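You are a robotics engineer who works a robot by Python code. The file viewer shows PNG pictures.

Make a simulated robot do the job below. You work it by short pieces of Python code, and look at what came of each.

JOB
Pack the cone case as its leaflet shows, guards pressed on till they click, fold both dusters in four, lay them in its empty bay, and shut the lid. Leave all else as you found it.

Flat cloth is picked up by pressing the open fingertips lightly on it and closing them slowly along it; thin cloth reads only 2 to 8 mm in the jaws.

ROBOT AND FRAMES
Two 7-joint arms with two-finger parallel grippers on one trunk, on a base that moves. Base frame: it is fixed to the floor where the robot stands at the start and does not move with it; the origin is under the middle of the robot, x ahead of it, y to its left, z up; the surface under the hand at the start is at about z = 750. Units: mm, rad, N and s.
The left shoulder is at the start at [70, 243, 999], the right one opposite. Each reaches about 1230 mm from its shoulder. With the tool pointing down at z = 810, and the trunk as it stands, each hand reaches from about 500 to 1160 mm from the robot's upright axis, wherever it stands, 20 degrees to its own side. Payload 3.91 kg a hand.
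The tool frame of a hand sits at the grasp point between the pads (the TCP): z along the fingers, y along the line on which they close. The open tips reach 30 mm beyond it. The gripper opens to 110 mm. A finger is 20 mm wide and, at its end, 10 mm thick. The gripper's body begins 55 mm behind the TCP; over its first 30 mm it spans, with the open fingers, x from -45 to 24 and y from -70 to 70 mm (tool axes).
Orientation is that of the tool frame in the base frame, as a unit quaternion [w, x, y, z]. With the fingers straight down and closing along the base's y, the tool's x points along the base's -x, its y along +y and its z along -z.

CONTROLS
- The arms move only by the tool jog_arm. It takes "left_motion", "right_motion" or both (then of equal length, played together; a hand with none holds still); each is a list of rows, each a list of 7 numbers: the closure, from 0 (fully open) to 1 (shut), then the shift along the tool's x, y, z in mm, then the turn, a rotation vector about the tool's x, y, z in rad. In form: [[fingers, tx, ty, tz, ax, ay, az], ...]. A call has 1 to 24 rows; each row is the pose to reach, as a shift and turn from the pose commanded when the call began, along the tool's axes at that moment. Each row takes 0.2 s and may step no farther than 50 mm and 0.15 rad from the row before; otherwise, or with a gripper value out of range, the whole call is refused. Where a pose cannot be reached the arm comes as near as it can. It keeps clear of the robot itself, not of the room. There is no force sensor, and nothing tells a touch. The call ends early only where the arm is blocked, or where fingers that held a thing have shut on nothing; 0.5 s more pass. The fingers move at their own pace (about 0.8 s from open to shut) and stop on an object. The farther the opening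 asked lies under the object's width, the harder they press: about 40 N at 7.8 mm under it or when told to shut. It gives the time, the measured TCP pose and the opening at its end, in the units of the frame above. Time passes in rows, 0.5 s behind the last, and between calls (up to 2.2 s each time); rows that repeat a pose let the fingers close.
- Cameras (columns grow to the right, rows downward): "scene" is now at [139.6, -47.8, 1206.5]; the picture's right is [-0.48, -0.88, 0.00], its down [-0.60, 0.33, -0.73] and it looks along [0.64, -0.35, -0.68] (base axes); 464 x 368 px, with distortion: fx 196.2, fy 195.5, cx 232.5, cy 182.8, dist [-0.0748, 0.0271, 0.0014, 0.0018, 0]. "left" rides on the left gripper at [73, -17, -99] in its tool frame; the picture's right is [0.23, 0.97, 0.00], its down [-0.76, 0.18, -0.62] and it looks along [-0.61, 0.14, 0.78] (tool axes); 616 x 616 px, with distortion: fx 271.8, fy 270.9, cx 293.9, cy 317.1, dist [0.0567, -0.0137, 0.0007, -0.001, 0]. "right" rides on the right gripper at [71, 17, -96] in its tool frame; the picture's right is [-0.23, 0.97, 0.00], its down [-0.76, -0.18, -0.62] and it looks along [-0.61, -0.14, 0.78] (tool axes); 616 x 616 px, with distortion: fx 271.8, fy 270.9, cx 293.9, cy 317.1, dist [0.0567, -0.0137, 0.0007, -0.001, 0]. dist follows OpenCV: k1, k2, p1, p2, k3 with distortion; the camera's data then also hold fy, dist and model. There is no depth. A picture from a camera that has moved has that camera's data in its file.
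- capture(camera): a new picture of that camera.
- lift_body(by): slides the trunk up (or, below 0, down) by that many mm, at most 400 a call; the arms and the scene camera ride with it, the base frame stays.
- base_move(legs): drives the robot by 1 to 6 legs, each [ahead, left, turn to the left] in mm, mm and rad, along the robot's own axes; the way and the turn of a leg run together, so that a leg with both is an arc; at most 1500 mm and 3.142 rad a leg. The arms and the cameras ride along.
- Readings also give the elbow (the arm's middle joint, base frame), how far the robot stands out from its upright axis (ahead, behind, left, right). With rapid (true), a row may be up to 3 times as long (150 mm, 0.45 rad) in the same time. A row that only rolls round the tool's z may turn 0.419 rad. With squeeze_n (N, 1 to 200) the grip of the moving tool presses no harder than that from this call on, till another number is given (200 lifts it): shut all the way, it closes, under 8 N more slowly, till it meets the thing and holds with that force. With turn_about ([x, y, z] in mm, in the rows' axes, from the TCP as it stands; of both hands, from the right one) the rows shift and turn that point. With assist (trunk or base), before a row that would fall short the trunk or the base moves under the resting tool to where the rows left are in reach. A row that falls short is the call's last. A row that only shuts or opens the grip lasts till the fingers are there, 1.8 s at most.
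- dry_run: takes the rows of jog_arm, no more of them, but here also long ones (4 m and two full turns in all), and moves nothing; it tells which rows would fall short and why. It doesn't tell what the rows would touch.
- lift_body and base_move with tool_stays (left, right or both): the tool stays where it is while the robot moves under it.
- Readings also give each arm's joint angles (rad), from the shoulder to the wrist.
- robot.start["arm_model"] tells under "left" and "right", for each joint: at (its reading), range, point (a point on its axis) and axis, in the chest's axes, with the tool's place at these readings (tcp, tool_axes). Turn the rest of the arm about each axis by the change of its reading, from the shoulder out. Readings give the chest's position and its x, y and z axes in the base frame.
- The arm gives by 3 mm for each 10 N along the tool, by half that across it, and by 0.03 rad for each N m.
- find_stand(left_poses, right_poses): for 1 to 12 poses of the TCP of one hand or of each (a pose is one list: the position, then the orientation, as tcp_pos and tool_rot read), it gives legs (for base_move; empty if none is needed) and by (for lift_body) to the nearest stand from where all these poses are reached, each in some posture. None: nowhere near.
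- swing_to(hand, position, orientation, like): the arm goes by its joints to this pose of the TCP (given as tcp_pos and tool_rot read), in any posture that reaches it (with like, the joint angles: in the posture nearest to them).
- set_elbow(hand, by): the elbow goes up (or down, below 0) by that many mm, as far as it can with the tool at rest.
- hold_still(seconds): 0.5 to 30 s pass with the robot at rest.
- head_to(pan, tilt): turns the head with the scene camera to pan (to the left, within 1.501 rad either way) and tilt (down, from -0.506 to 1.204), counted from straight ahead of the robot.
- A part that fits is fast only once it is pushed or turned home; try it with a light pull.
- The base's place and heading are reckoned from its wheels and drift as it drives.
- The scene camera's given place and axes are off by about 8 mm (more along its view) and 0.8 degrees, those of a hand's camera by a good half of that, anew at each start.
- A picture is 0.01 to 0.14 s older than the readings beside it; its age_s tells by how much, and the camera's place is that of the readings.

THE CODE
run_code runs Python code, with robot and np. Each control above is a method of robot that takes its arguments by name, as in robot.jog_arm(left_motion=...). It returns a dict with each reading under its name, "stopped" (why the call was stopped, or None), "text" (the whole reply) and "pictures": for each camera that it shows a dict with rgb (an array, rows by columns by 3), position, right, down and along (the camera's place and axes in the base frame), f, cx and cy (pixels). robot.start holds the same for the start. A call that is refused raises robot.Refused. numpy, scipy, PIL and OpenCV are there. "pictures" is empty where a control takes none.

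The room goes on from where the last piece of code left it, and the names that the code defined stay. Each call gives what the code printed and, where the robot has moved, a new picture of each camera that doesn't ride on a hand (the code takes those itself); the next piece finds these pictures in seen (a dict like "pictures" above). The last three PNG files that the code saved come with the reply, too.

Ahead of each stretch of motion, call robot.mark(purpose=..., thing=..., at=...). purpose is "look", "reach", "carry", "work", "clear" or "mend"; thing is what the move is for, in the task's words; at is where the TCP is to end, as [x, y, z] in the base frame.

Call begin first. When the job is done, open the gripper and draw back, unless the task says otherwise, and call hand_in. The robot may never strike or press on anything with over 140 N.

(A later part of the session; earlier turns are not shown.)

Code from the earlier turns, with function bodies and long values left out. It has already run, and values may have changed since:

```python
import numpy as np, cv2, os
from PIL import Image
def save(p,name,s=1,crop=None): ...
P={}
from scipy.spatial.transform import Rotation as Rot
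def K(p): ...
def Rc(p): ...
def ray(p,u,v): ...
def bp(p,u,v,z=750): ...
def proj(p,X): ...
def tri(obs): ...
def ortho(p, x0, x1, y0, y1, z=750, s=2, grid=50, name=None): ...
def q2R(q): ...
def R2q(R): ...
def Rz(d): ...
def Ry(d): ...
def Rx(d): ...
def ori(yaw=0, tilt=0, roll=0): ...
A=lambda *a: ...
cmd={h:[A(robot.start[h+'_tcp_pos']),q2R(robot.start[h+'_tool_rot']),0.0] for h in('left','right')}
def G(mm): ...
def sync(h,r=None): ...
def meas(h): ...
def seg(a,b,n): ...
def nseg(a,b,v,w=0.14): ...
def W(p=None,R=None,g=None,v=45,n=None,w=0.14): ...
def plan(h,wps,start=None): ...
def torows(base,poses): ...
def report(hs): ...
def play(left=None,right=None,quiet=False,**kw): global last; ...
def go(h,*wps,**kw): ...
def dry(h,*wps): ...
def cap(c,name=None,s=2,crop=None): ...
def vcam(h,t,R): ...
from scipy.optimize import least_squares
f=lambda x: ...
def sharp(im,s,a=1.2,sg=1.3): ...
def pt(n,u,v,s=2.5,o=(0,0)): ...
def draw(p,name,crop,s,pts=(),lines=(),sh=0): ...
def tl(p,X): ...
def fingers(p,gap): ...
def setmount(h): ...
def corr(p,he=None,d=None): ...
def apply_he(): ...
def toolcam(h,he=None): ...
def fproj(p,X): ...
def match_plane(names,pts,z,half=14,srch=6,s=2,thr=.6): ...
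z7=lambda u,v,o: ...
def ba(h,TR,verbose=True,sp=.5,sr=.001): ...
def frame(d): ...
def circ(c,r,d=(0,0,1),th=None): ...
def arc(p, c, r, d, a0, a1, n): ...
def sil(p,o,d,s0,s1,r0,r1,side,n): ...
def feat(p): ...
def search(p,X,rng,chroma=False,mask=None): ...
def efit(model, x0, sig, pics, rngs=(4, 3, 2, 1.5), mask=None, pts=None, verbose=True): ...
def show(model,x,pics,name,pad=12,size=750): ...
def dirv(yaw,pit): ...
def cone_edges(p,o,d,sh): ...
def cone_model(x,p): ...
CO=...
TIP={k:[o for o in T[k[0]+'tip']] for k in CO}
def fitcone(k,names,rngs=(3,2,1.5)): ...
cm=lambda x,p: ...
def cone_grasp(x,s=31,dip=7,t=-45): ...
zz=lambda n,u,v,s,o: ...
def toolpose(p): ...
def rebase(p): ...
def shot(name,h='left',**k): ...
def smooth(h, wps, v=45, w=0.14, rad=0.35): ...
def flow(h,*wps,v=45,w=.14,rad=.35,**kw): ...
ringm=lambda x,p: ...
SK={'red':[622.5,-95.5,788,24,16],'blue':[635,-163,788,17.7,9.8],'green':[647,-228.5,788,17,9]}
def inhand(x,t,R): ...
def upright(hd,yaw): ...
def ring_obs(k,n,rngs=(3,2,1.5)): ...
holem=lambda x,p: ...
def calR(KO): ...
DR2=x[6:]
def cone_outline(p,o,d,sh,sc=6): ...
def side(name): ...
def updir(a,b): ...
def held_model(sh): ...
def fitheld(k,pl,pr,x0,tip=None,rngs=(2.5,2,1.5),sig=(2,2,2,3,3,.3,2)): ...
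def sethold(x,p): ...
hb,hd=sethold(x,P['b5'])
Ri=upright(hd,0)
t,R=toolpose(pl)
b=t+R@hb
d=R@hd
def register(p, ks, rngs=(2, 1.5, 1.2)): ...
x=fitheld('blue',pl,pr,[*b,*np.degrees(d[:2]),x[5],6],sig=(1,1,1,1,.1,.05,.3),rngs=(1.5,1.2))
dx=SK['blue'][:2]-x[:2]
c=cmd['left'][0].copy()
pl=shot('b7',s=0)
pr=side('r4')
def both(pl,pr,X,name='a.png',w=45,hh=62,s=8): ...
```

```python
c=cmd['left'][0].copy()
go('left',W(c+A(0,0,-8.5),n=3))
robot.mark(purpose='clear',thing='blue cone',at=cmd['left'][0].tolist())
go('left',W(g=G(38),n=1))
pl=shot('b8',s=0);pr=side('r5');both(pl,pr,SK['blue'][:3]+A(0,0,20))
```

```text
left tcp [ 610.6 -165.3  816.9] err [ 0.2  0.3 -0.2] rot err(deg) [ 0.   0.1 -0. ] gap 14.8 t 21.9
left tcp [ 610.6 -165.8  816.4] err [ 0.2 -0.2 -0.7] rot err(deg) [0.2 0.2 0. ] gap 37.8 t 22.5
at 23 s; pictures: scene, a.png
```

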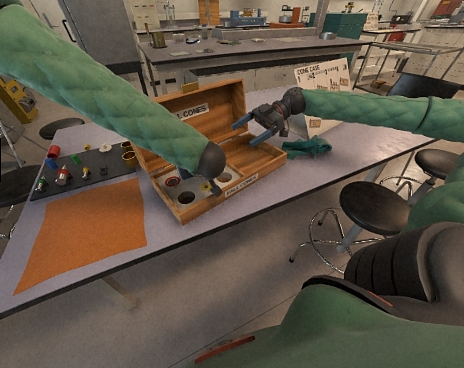

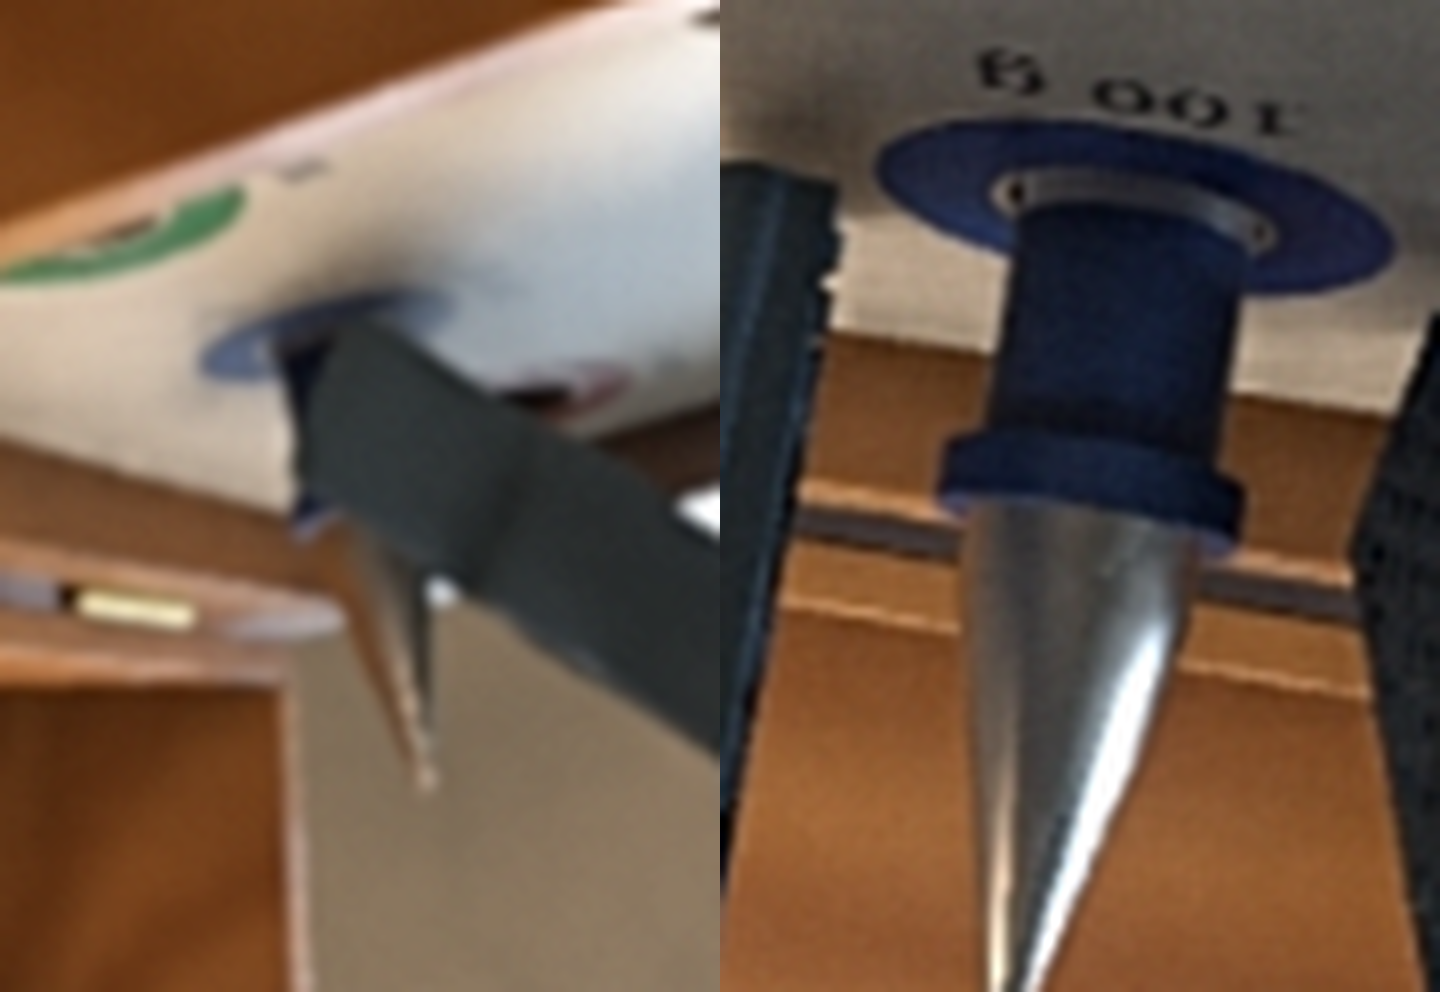

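```python
def to_mat(pre,Rg,g,extra=()):
    c=cmd['left'][0]
    return flow('left',W(c+A(-28,0,45)),*extra,W([590,-40,910],ori(0,25),g),W([690,125,915],ori(0,-5)),W(pre+A(-25,-5,55),Rg),W(pre,Rg))
tg,Rg,gp=cone_grasp(CO['red'],28.5,8);pre=tg-Rg[:,2]*30
robot.mark(purpose='reach',thing='red cone',at=tg.tolist())
to_mat(pre,Rg,G(50))
p=shot('c1',s=2.5)
x=efit(cone_model,CO['red'],[1,1,.5,.5,.3,.01,.1,.1,.1,.01,.1,.01],[P['m2'],P['b1'],p],(2,1.5))
x1=efit(cone_model,x,[2,2,.3,.5,.1,.01,.1,.1,.1,.01,.1,.01],[p],(2,1.5))
show(cone_model,x1,[p],'a.png')
```

```text
left tcp [874.5 234.7 825. ] err [ 1.2 -0.  -0.9] rot err(deg) [-0.3  0.3 -0. ] gap 50.9 t 26.1
fit [808.91, 239.25, 783.05, -3.5, 0.42, 13.14, 14.76, 17.02, 27.86, 47.96, 53.07, 112.17] n 184 rms 0.85
fit [808.77, 239.36, 783.2, -3.58, 0.42, 13.14, 14.79, 17.07, 27.84, 47.96, 53.1, 112.17] n 72 rms 0.48
at 26 s; pictures: scene, c1.png, a.png
```

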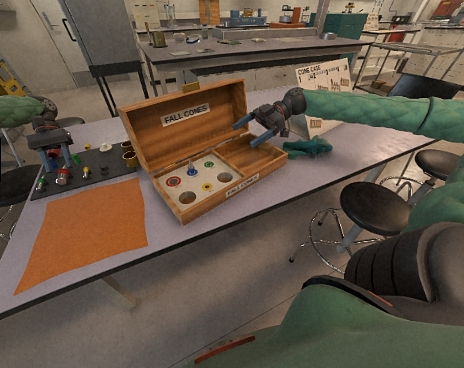

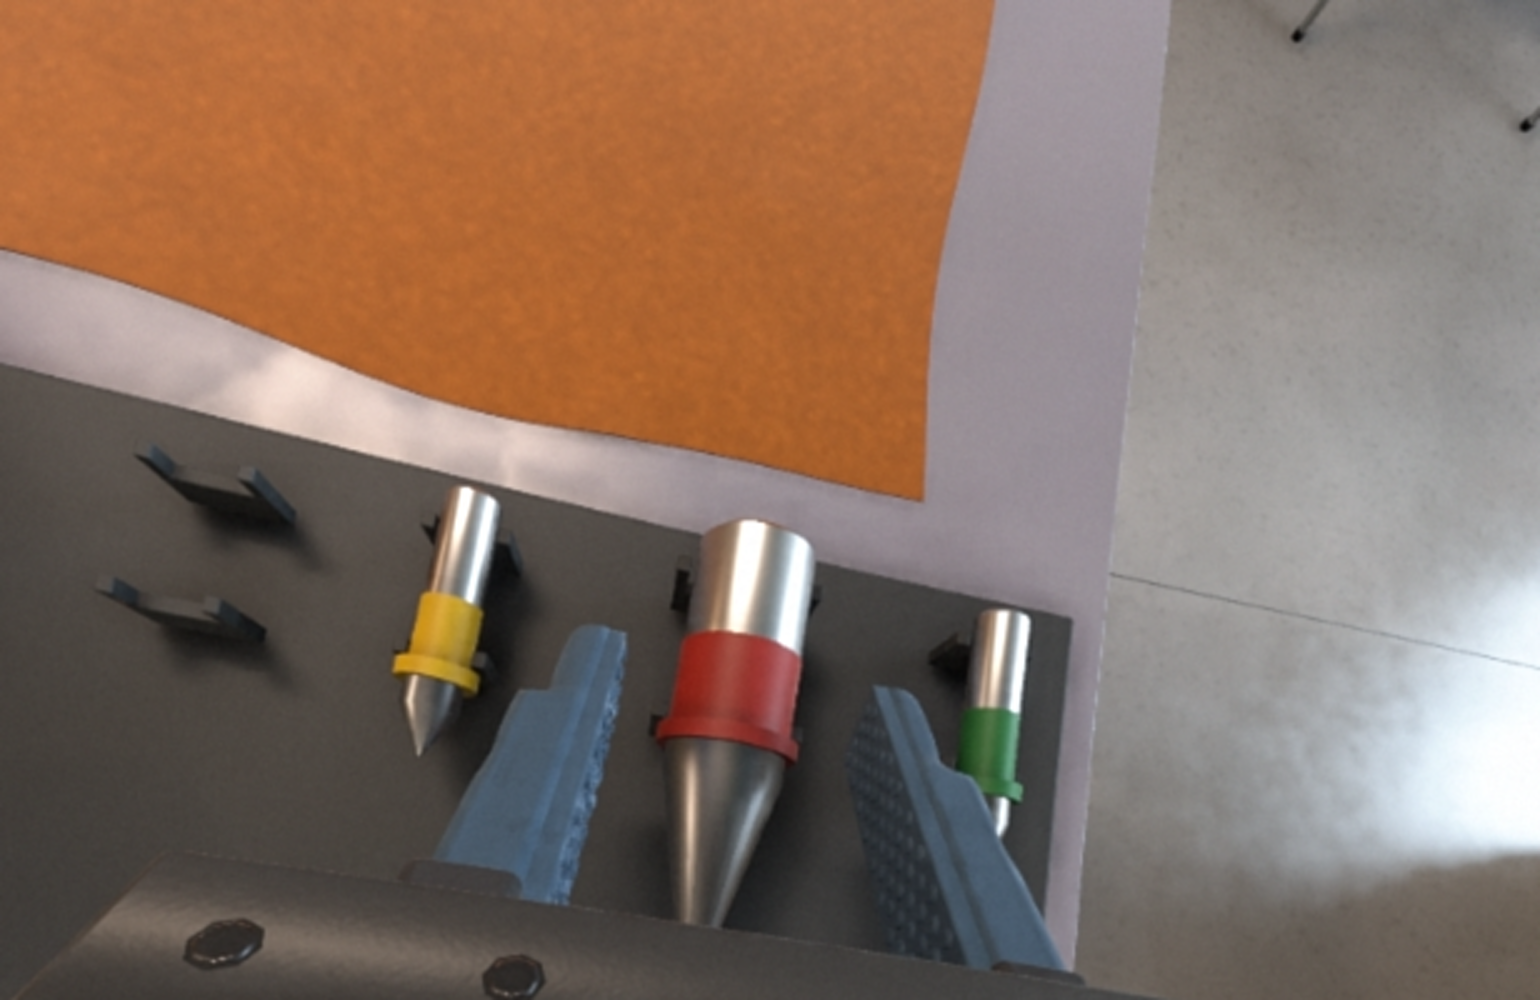

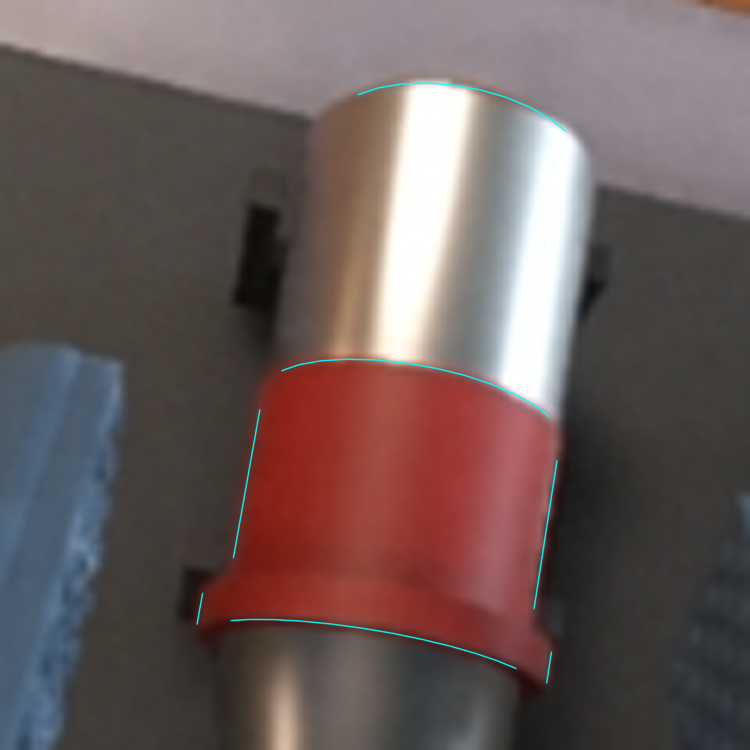

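```python
def pick_cone(k,x,p,s,dip,g):
    rebase(p);tg,Rg,gp=cone_grasp(x,s,dip)
    go('left',W(tg,Rg,G(g),n=3),W(n=1),W(g=1.0,n=1),W(n=1))
    t,R=meas('left');return inhand(x,t,R)
def carry_to(k,hb,hd,yaw=0,h=12,via=None):
    Ri=upright(hd,yaw);ti=A(*SK[k][:2],784.5+h)-Ri@hb;c=cmd['left'][0]
    robot.mark(purpose='carry',thing=k+' cone',at=ti.tolist())
    ps=plan('left',[W(c+A(0,0,14),n=2)]);old=cmd['left'];cmd['left']=ps[-1]
    ps+=smooth('left',[W(c+A(-10,0,75)),W([680,115,905],ori(0,-3))]+(via or [W([595,-20,905],ori(0,28))])+[W(ti+A(-6,6,40),Ri),W(ti,Ri)]);cmd['left']=old
    return play(left=ps)
CO['red']=x1
hb,hd=pick_cone('red',x1,p,28,8,42);print(hb,hd)
carry_to('red',hb,hd)
def measure_held(k,n,rs,regl,regr,sig=(2,2,1,4,.1,.2,.5),rngs=(4,2.5,1.5),tip=None):
    global pl,pr
    pl=shot(n+'l',s=0);pr=side(n+'r');register(pl,regl);register(pr,regr)
    t,R=toolpose(pl);b=t+R@hb;d=R@hd;print('pred',b,np.degrees(d[:2]))
    return fitheld(k,pl,pr,[*b,*np.degrees(d[:2]),rs,6],sig=sig,rngs=rngs,tip=tip)
x=measure_held('red','c2',14.2,['red'],['yellow'])
```

```text
left tcp [851.  236.1 803.5] err [ 0.3 -0.6 -0.3] rot err(deg) [-0.1 -0.5  0.1] gap 28.3 t 27.9
[16.3  0.7 44. ] [-0.7 -0.  -0.7]
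left tcp [602.8 -97.2 836.7] err [-0.6 -0.1 -2.3] rot err(deg) [ 0.  -0.3 -0. ] gap 28.3 t 31.6
reg c2l [1.54, -0.6]
reg c2r [0.02, -0.22]
pred [623.4 -96.2 794.2] [-0.3 -0.1]
fit [624.03, -97.08, 793.76, 0.92, -0.05, 14.54, 5.53] n 70 rms 0.82
at 32 s; pictures: scene, a.png
```

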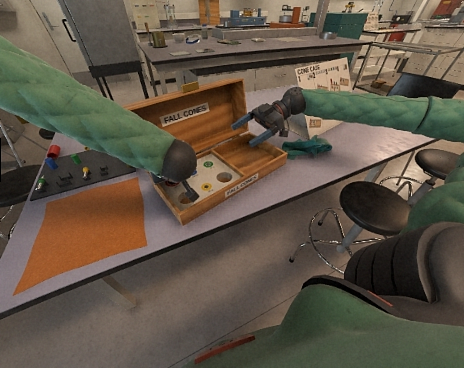

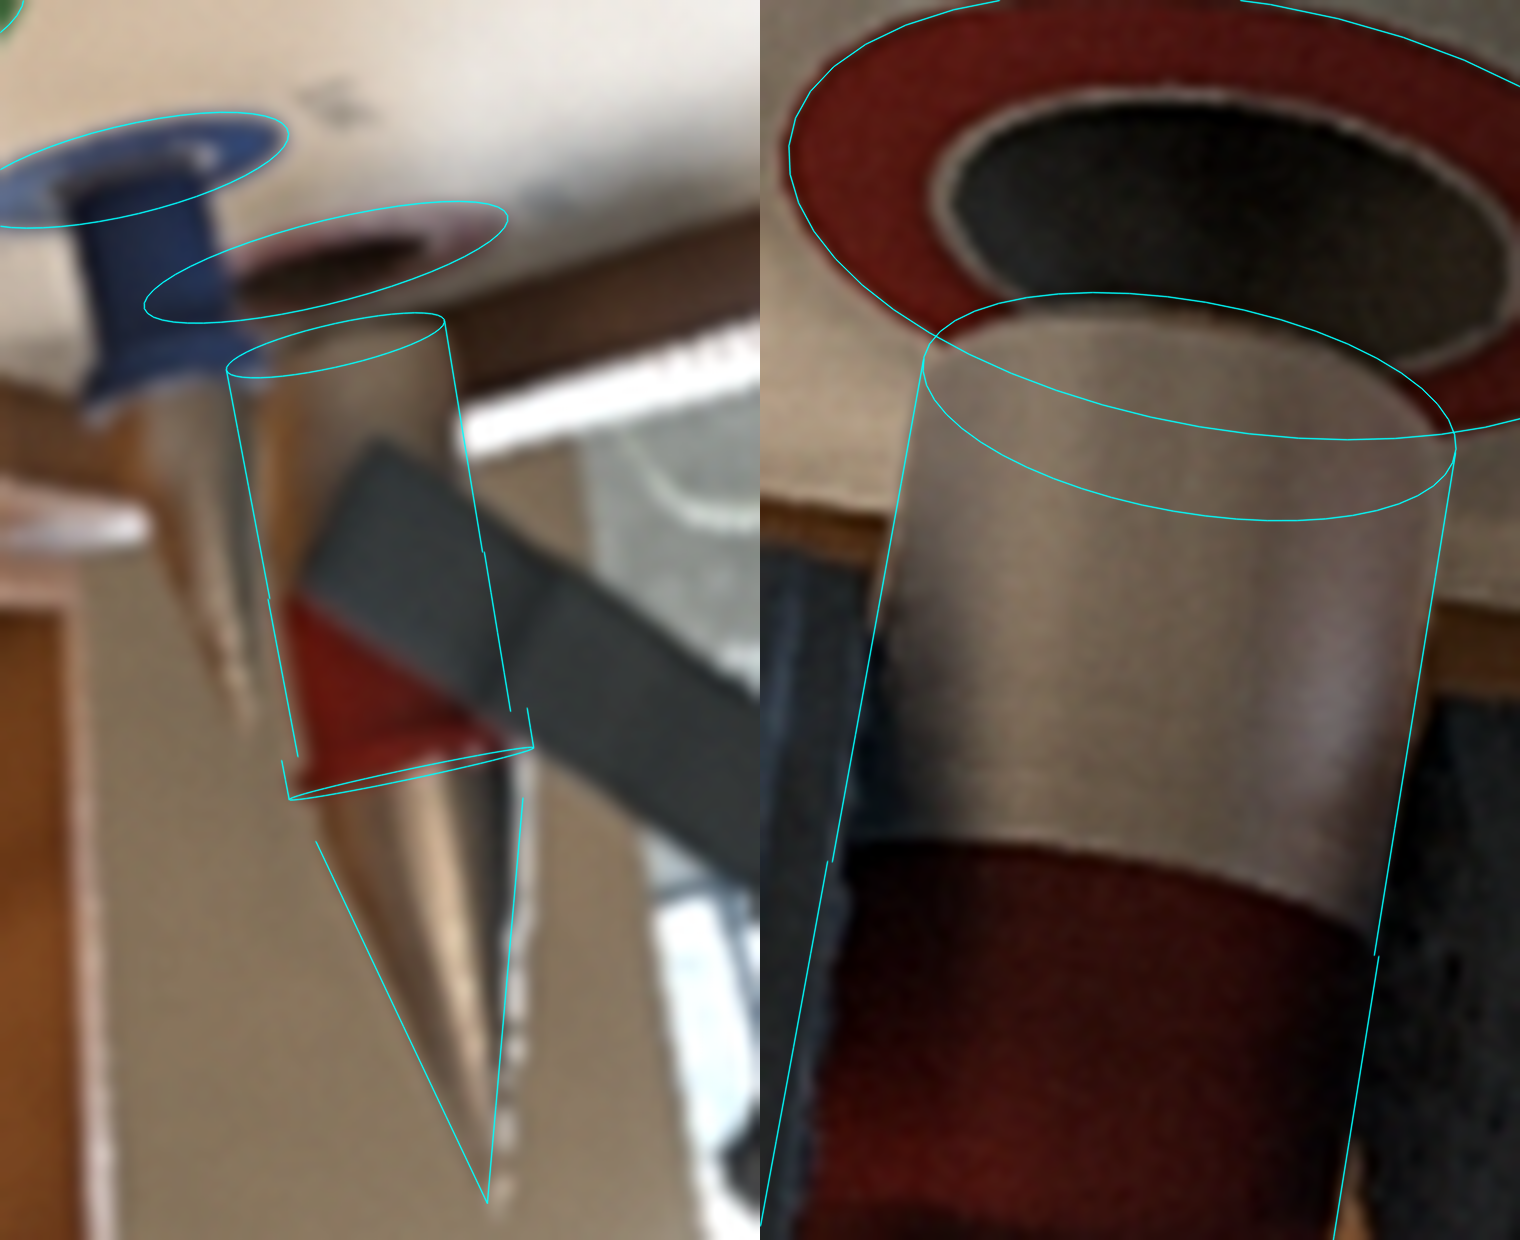

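```python
c=cmd['left'][0].copy()
go('left',W(c+A(0,.6,-7.5),n=2))
hb=hb+A(0,-.4,0)
pl=shot('c3l',s=0);pr=side('c3r');register(pl,['red']);register(pr,['yellow'])
t,R=toolpose(pl);print(t+R@hb)
def view(pl,pr,k,h=8,name='a.png',r=None):
    ims=[]
    for p,w,s in((pr,30,13),(pl,49,8)):
        c=fproj(p,SK[k][:3]+A(0,0,h))[0].astype(int);hh=int(w*1.1)
        rr=r or SK[k][4]-1.5
        L=[circ(SK[k][:3],rr)[::1]]+[sil(p,SK[k][:3],A(0,0,1.),0,110,rr,rr,sd,20) for sd in(1,-1)]+[SK[k][:3]+np.outer(np.linspace(30,110,20),[0,0,1])]
        ims.append(cv2.resize(draw(p,None,(c[0]-w,c[1]-int(w*.5),c[0]+w,c[1]+int(w*(2.9 if p is pr else 2.9))),s,lines=L,sh=.7),(700,1190)))
    Image.fromarray(np.hstack(ims)).save(name)
view(pl,pr,'red',0)
```

```text
left tcp [603.6 -96.5 828.6] err [ 0.2 -0.  -2.9] rot err(deg) [ 0.1 -0.2  0. ] gap 28.3 t 32.3
reg c3l [-1.67, -0.98]
reg c3r [-0.55, 0.17]
[624.2 -96.  785.9]
at 32 s; pictures: scene, a.png
```

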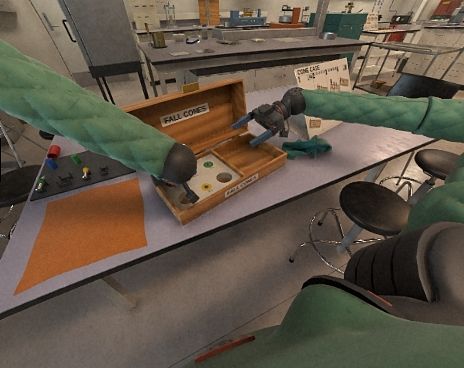

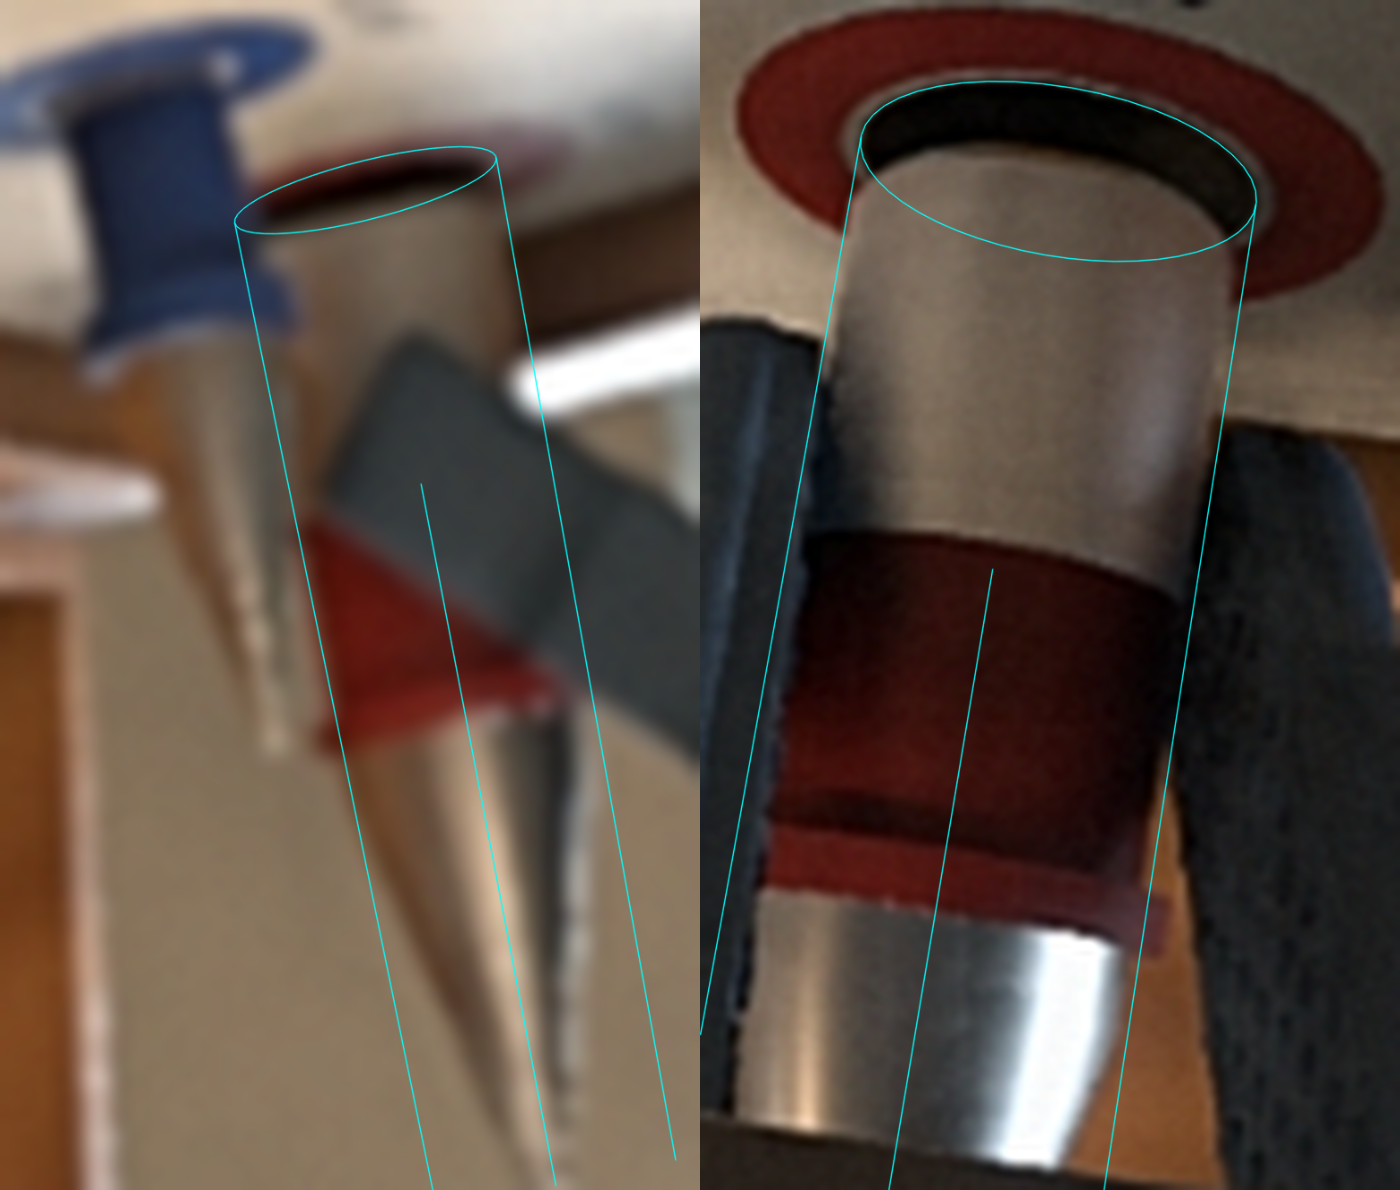

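```python
def insert(k,dx,depth,g,tag):
    c=cmd['left'][0].copy();z0=meas('left')[0][2]
    go('left',W(c+A(*dx,-.3),n=1),W(c+A(*dx,-5),n=2))
    dz=z0-meas('left')[0][2];print('went',dz)
    if dz<4.0: return False
    go('left',W(c+A(*dx,-depth),n=3))
    dz=z0-meas('left')[0][2];print('went',dz)
    return dz>depth-1.2
ok=insert('red',(-.5,.1),12.3,50,'c4')
pl=shot('c4l',s=0);pr=side('c4r');view(pl,pr,'red',0)
```

```text
left tcp [602.6 -96.7 823.8] err [-0.3 -0.3 -2.7] rot err(deg) [ 0.1 -0.2  0. ] gap 28.3 t 33.3
went 4.800000000000068
left tcp [602.5 -97.2 816.6] err [-0.4 -0.8 -2.6] rot err(deg) [ 0.2 -0.2 -0.1] gap 28.3 t 34.2
went 12.0
at 34 s; pictures: scene, a.png
```

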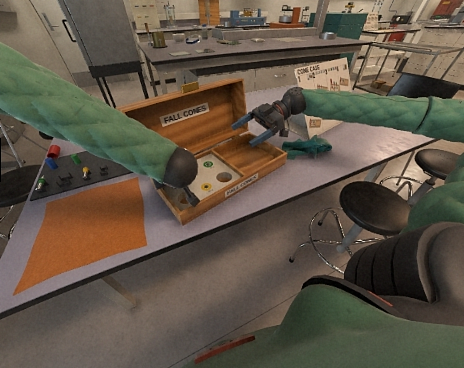

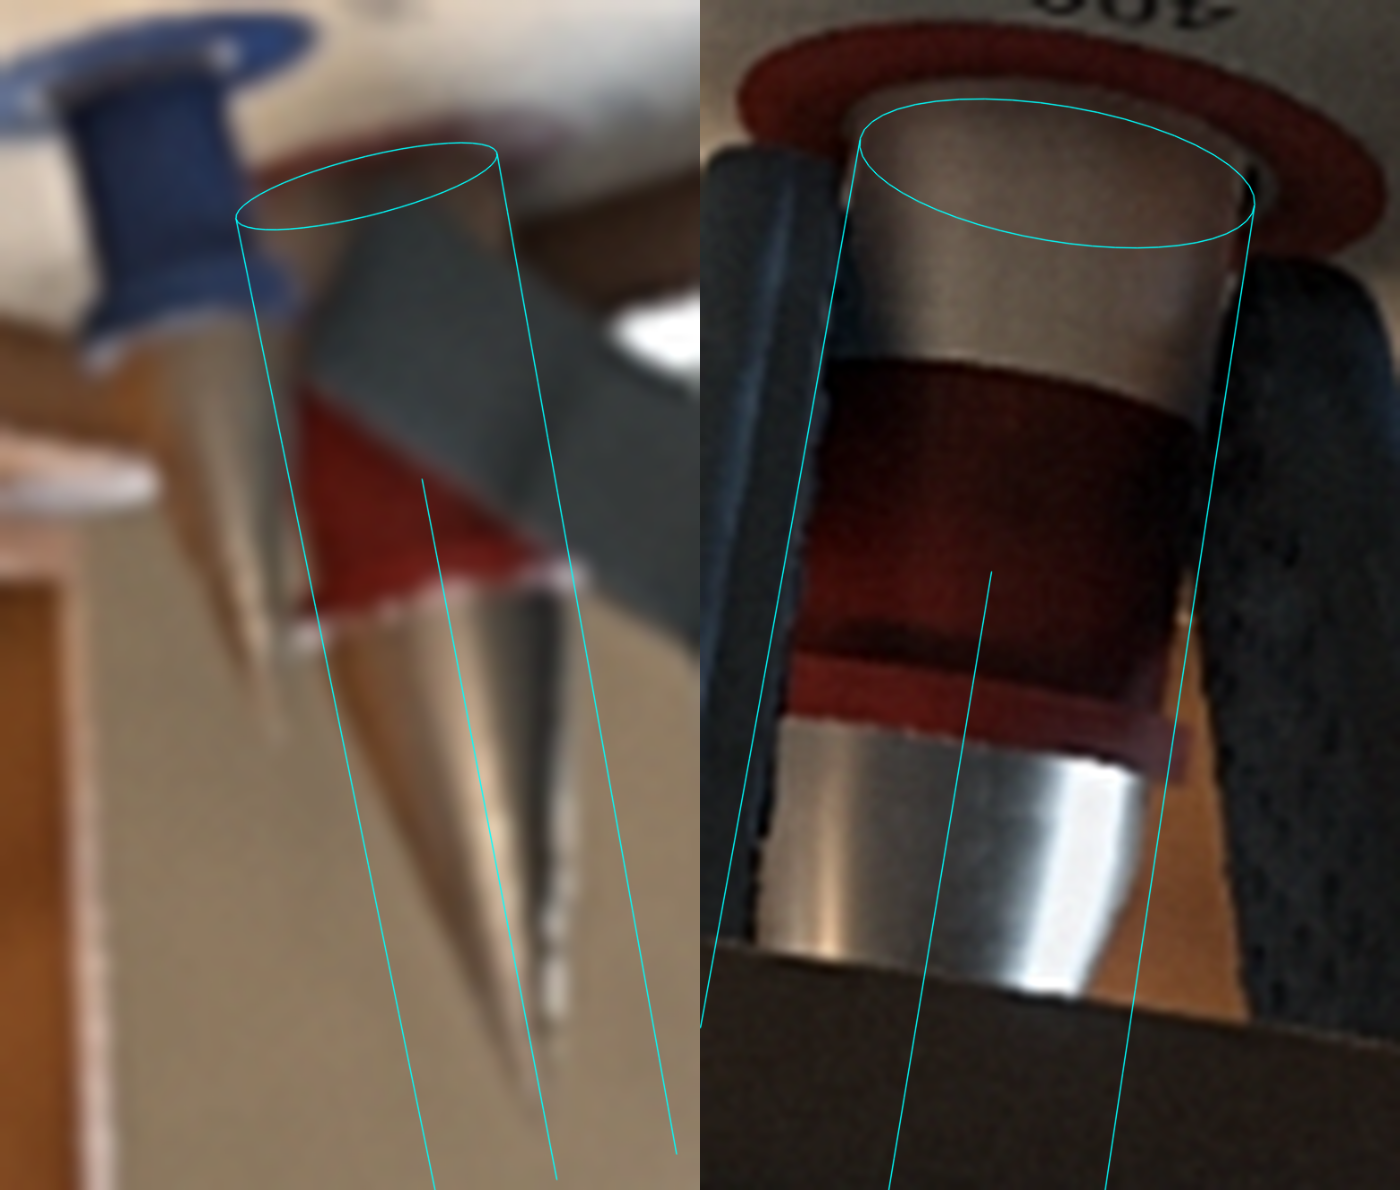

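```python
robot.mark(purpose='clear',thing='red cone',at=cmd['left'][0].tolist())
go('left',W(g=G(43),n=1))
pl=shot('c5l',s=0);pr=side('c5r');view(pl,pr,'red',0,'b.png')
CO['green']=efit(cone_model,[813,309,775.5,-3.4,.9,6.5,7.2,9.4,27.7,44,47.9,83],[2,2,2,.3,.2,.1,.3,.3,.2,.01,.2,.01],[P['m2'],P['b1'],P['c1']],(3,2,1.5))
CO['yellow']=efit(cone_model,CO['yellow'],[2,2,2,.3,.2,.1,.3,.3,.2,.01,.2,.01],[P['m2'],P['b1'],P['c1']],(3,2,1.5))
tg,Rg,gp=cone_grasp(CO['green'],28,6.5);pre=tg-Rg[:,2]*30
robot.mark(purpose='reach',thing='green cone',at=tg.tolist())
c=cmd['left'][0]
flow('left',W(c+A(-35,0,50)),W([585,-10,915],ori(0,25),G(40)),W([700,170,915],ori(0,-8)),W(pre+A(-25,-10,55),Rg),W(pre,Rg))
p=shot('g1',s=0)
x1=efit(cone_model,CO['green'],[2,2,.3,.5,.1,.01,.1,.1,.1,.01,.1,.01],[p],(3,2,1.5))
draw(p,'a.png',(200,180,400,370),6,lines=[X for X,c in cone_model(x1,p)]);
```

```text
left tcp [603.1 -96.7 816.8] err [ 0.2 -0.3 -2.4] rot err(deg) [ 0.1 -0.2  0. ] gap 43.4 t 34.8
fit [812.33, 310.79, 773.04, -3.39, 0.87, 6.51, 7.24, 9.41, 27.81, 44.0, 47.76, 83.0] n 132 rms 0.90
fit [805.45, 169.1, 775.22, -3.3, 1.59, 5.72, 6.71, 9.01, 27.58, 44.01, 47.87, 64.7] n 179 rms 0.77
left tcp [875.6 306.7 817.3] err [ 0.7 -0.4  0.3] rot err(deg) [0.1 0.1 0.2] gap 40.4 t 38.3
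fit [812.55, 309.11, 773.13, -3.51, 0.87, 6.51, 7.36, 9.44, 27.83, 44.0, 47.76, 83.0] n 57 rms 0.37
at 38 s; pictures: scene, b.png, a.png
```

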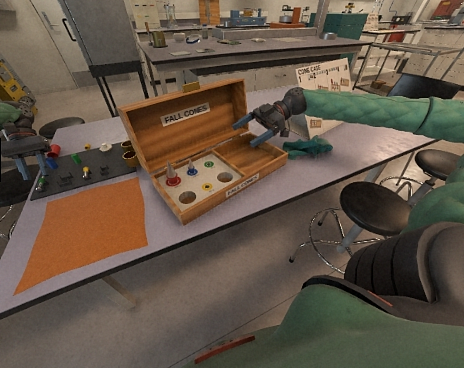

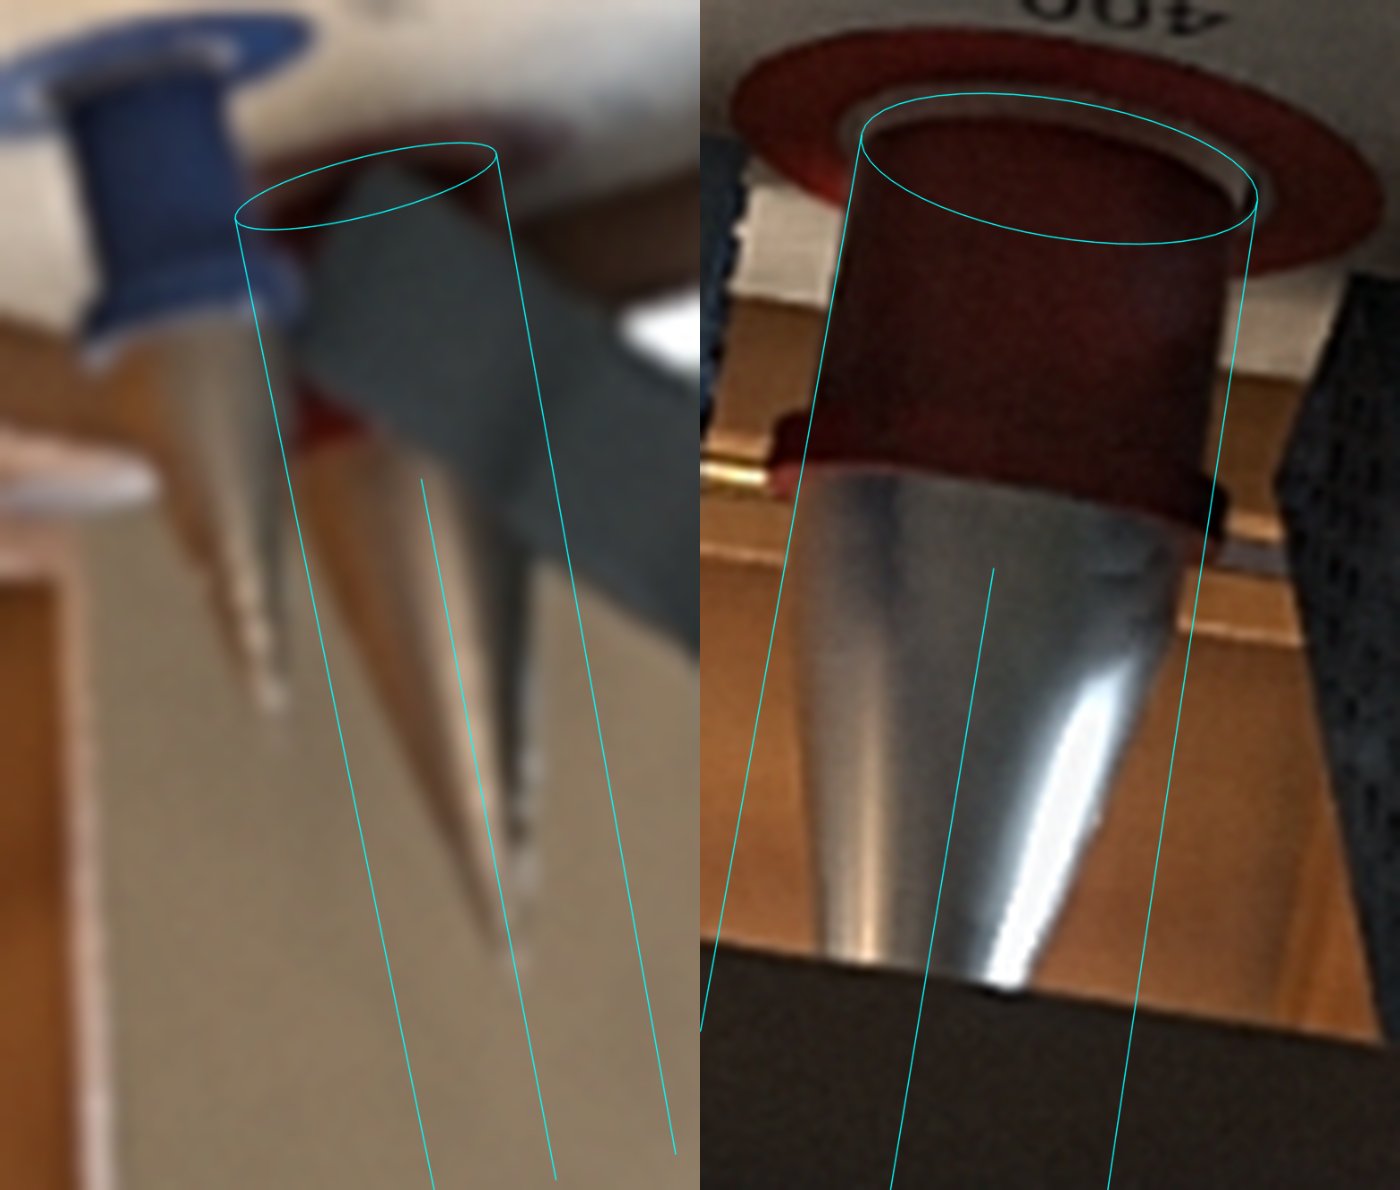

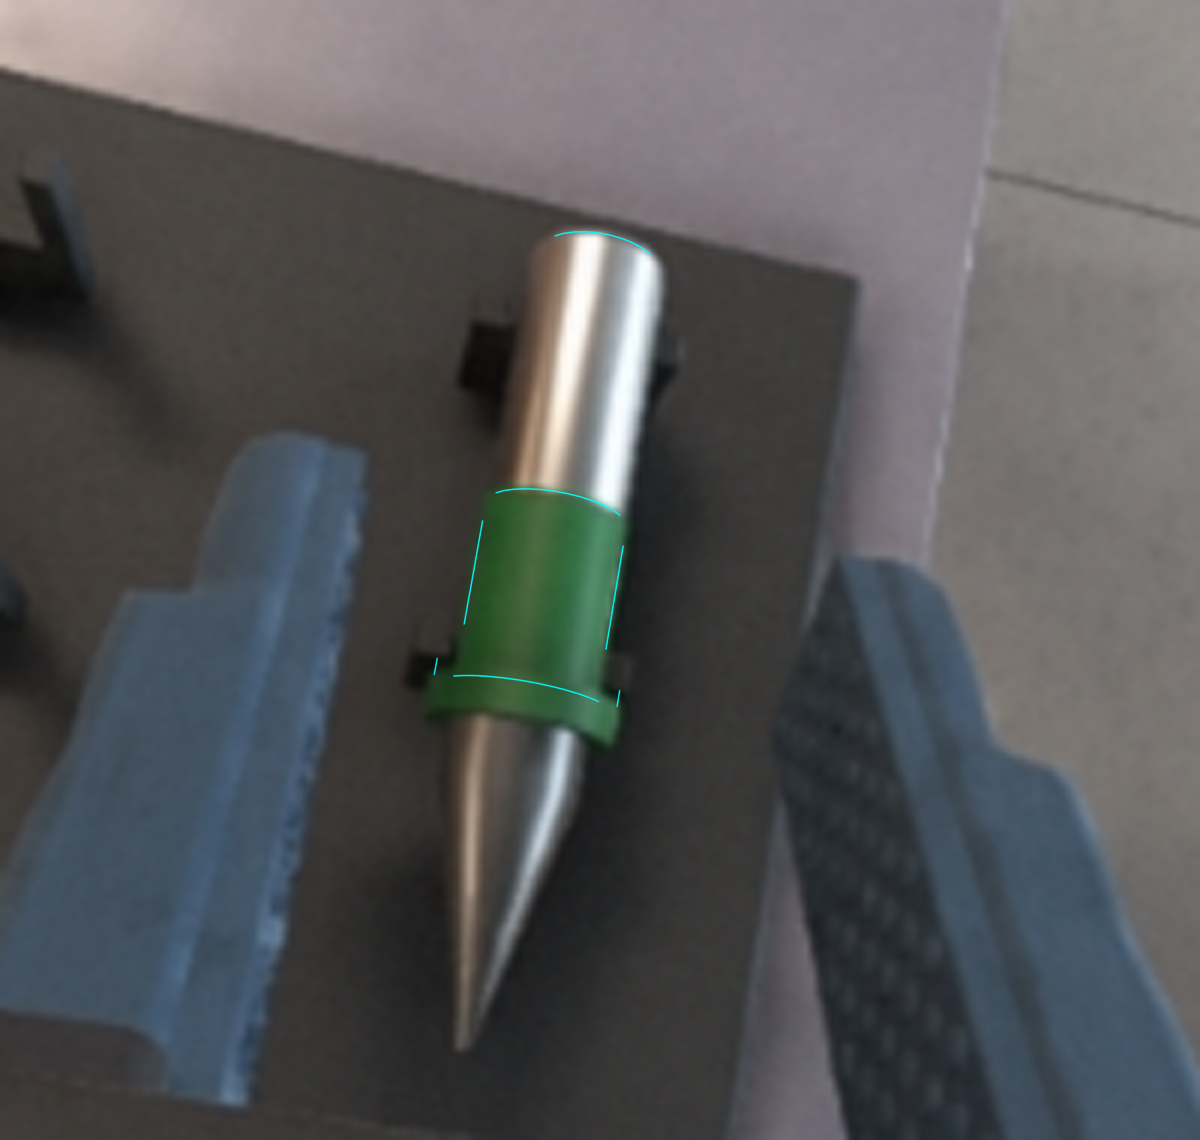

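```python
TIP['green'].append((P['g1'],*zz('',462,1050,6,(200,180))[1:]))
CO['green']=A([812.8,309,776,-3.4,.9,6.5,7.3,9.4,27.7,47,51,83])
def fitcone2(k,names,sig,rngs=(3,2,1.5)):
    f=lambda y:np.concatenate([(fproj(P[p['name']],y[:3]+dirv(y[3],y[4])*y[11])[0]-(u,v))/.4 for p,u,v in TIP[k] if p['name'] in names]+[[(y[10]-y[9]-3.9)/.1]])
    return efit(cone_model,CO[k],sig,[P[n] for n in names],rngs,pts=f)
CO['green']=fitcone2('green',['m2','b1','c1','g1'],[2,2,2,.3,.2,.1,.3,.3,.2,2,2,3])
x1=fitcone2('green',['g1'],[2,2,.3,.3,.1,.01,.1,.1,.1,.1,.1,.2])
show(cone_model,x1,[P['c1'],P['g1']],'a.png')
```

```text
fit [813.15, 309.0, 774.37, -3.55, 0.97, 6.49, 7.28, 9.61, 27.6, 47.02, 50.92, 82.73] n 210 rms 0.82
fit [813.25, 308.95, 774.51, -3.54, 0.97, 6.49, 7.32, 9.66, 27.6, 47.02, 50.93, 82.79] n 75 rms 0.30
at 38 s; pictures: a.png
```

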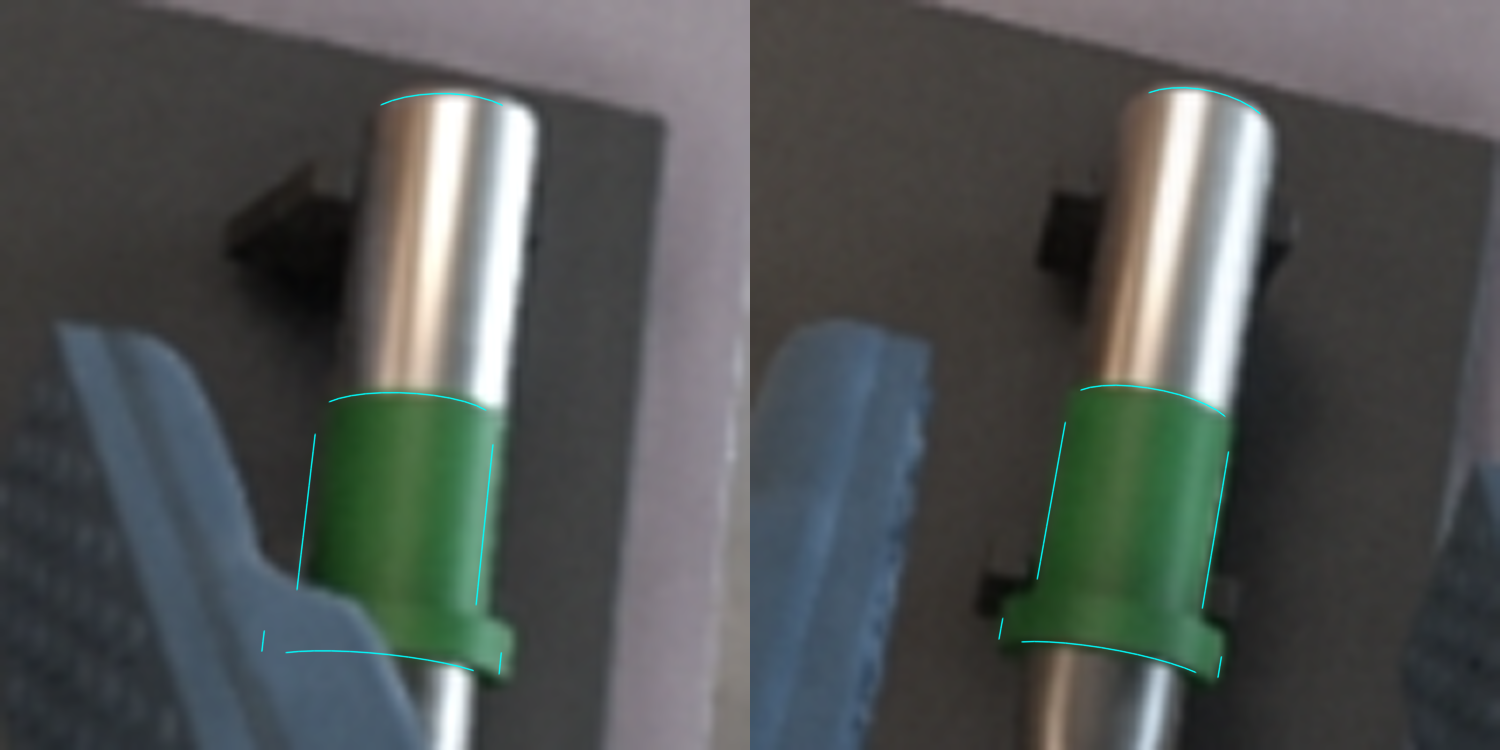

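```python
x1[2]=775.6;x1[1]-=.1;x1[0]+=.2;CO['green']=x1
hb,hd=pick_cone('green',x1,P['g1'],29.7,7,30);print(hb,hd)
carry_to('green',hb,hd,h=8,via=[W([590,-20,925],ori(0,25)),W([595,-190,925],ori(0,40))])
pl=shot('g2l',s=0);pr=side('g2r');register(pl,['green']);register(pr,['yellow'])
t,R=toolpose(pl);print(t+R@hb,SK['green'])
view(pl,pr,'green',0)
```

```text
left tcp [856.6 306.  796.6] err [-0.2 -0.2 -1. ] rot err(deg) [ 0.  -0.1 -0.3] gap 12.8 t 40.1
[16.6 -0.1 45.1] [-0.7  0.  -0.7]
left tcp [ 625.9 -231.7  833.8] err [-2.1  0.1 -2.3] rot err(deg) [ 0.  -0.3  0. ] gap 12.8 t 44.7
reg g2l [-0.37, 0.98]
reg g2r [-0.6, 0.69]
[ 646.8 -231.4  790. ] [ 648.3 -231.7  784.6   16.6    9.1]
at 45 s; pictures: scene, a.png
```

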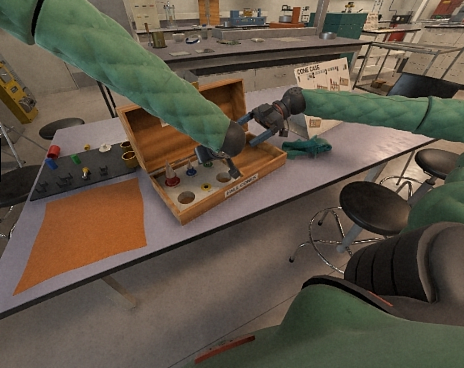

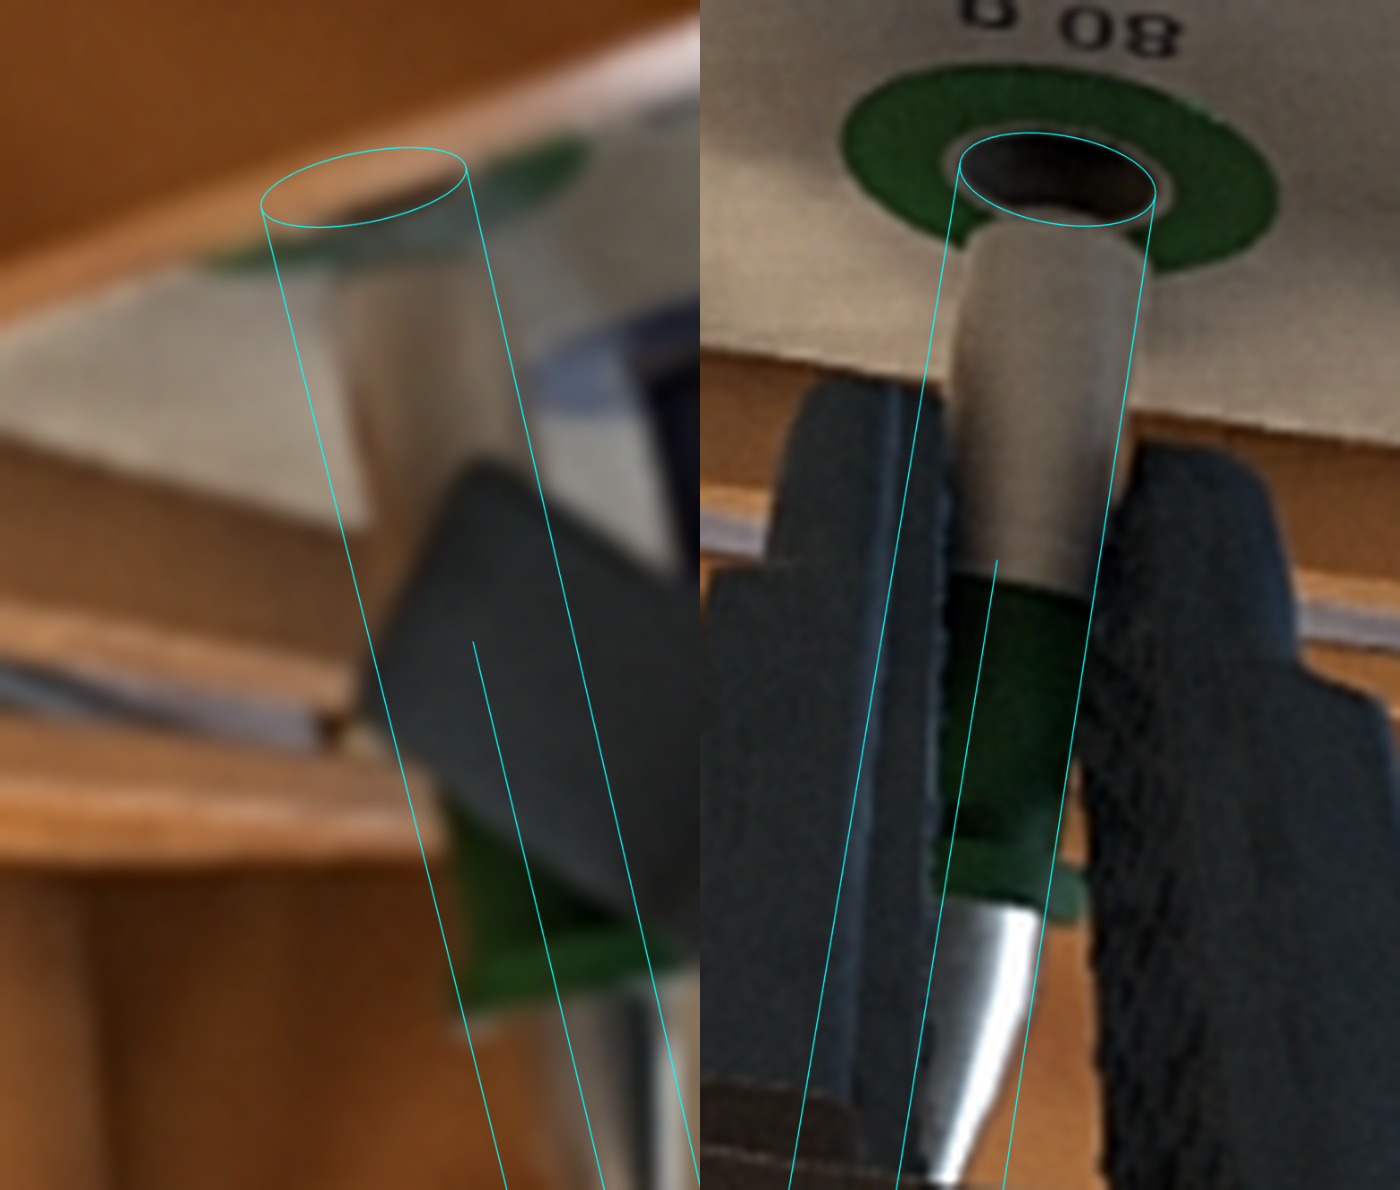

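```python
c=cmd['left'][0].copy()
go('left',W(c+A(1.3,-.9,-3.5),n=2))
pl=shot('g3l',s=0);pr=side('g3r');register(pl,['green']);register(pr,['yellow'])
t,R=toolpose(pl);print(t+R@hb,SK['green'])
def view(pl,pr,k,h=0,name='a.png',r=None):
    ims=[]
    for p,w,s in((pr,30,13),(pl,49,8)):
        c=fproj(p,SK[k][:3]+A(0,0,h))[0].astype(int)
        rr=r or SK[k][4]-1.5
        L=[circ(SK[k][:3],SK[k][3]),circ(SK[k][:3],rr)]+[sil(p,SK[k][:3],A(0,0,1.),0,110,rr,rr,sd,20) for sd in(1,-1)]+[SK[k][:3]+np.outer(np.linspace(30,110,20),[0,0,1])]
        ims.append(cv2.resize(draw(p,None,(c[0]-w,c[1]-int(w*.5),c[0]+w,c[1]+int(w*2.9)),s,lines=L,sh=.7),(700,1190)))
    Image.fromarray(np.hstack(ims)).save(name)
view(pl,pr,'green')
```

```text
left tcp [ 628.1 -232.4  829.9] err [-1.2  0.3 -2.7] rot err(deg) [ 0.  -0.3  0. ] gap 12.8 t 45.4
reg g3l [-1.34, 0.95]
reg g3r [-0.42, 0.23]
[ 648.9 -232.1  786.1] [ 648.3 -231.7  784.6   16.6    9.1]
at 45 s; pictures: scene, a.png
```

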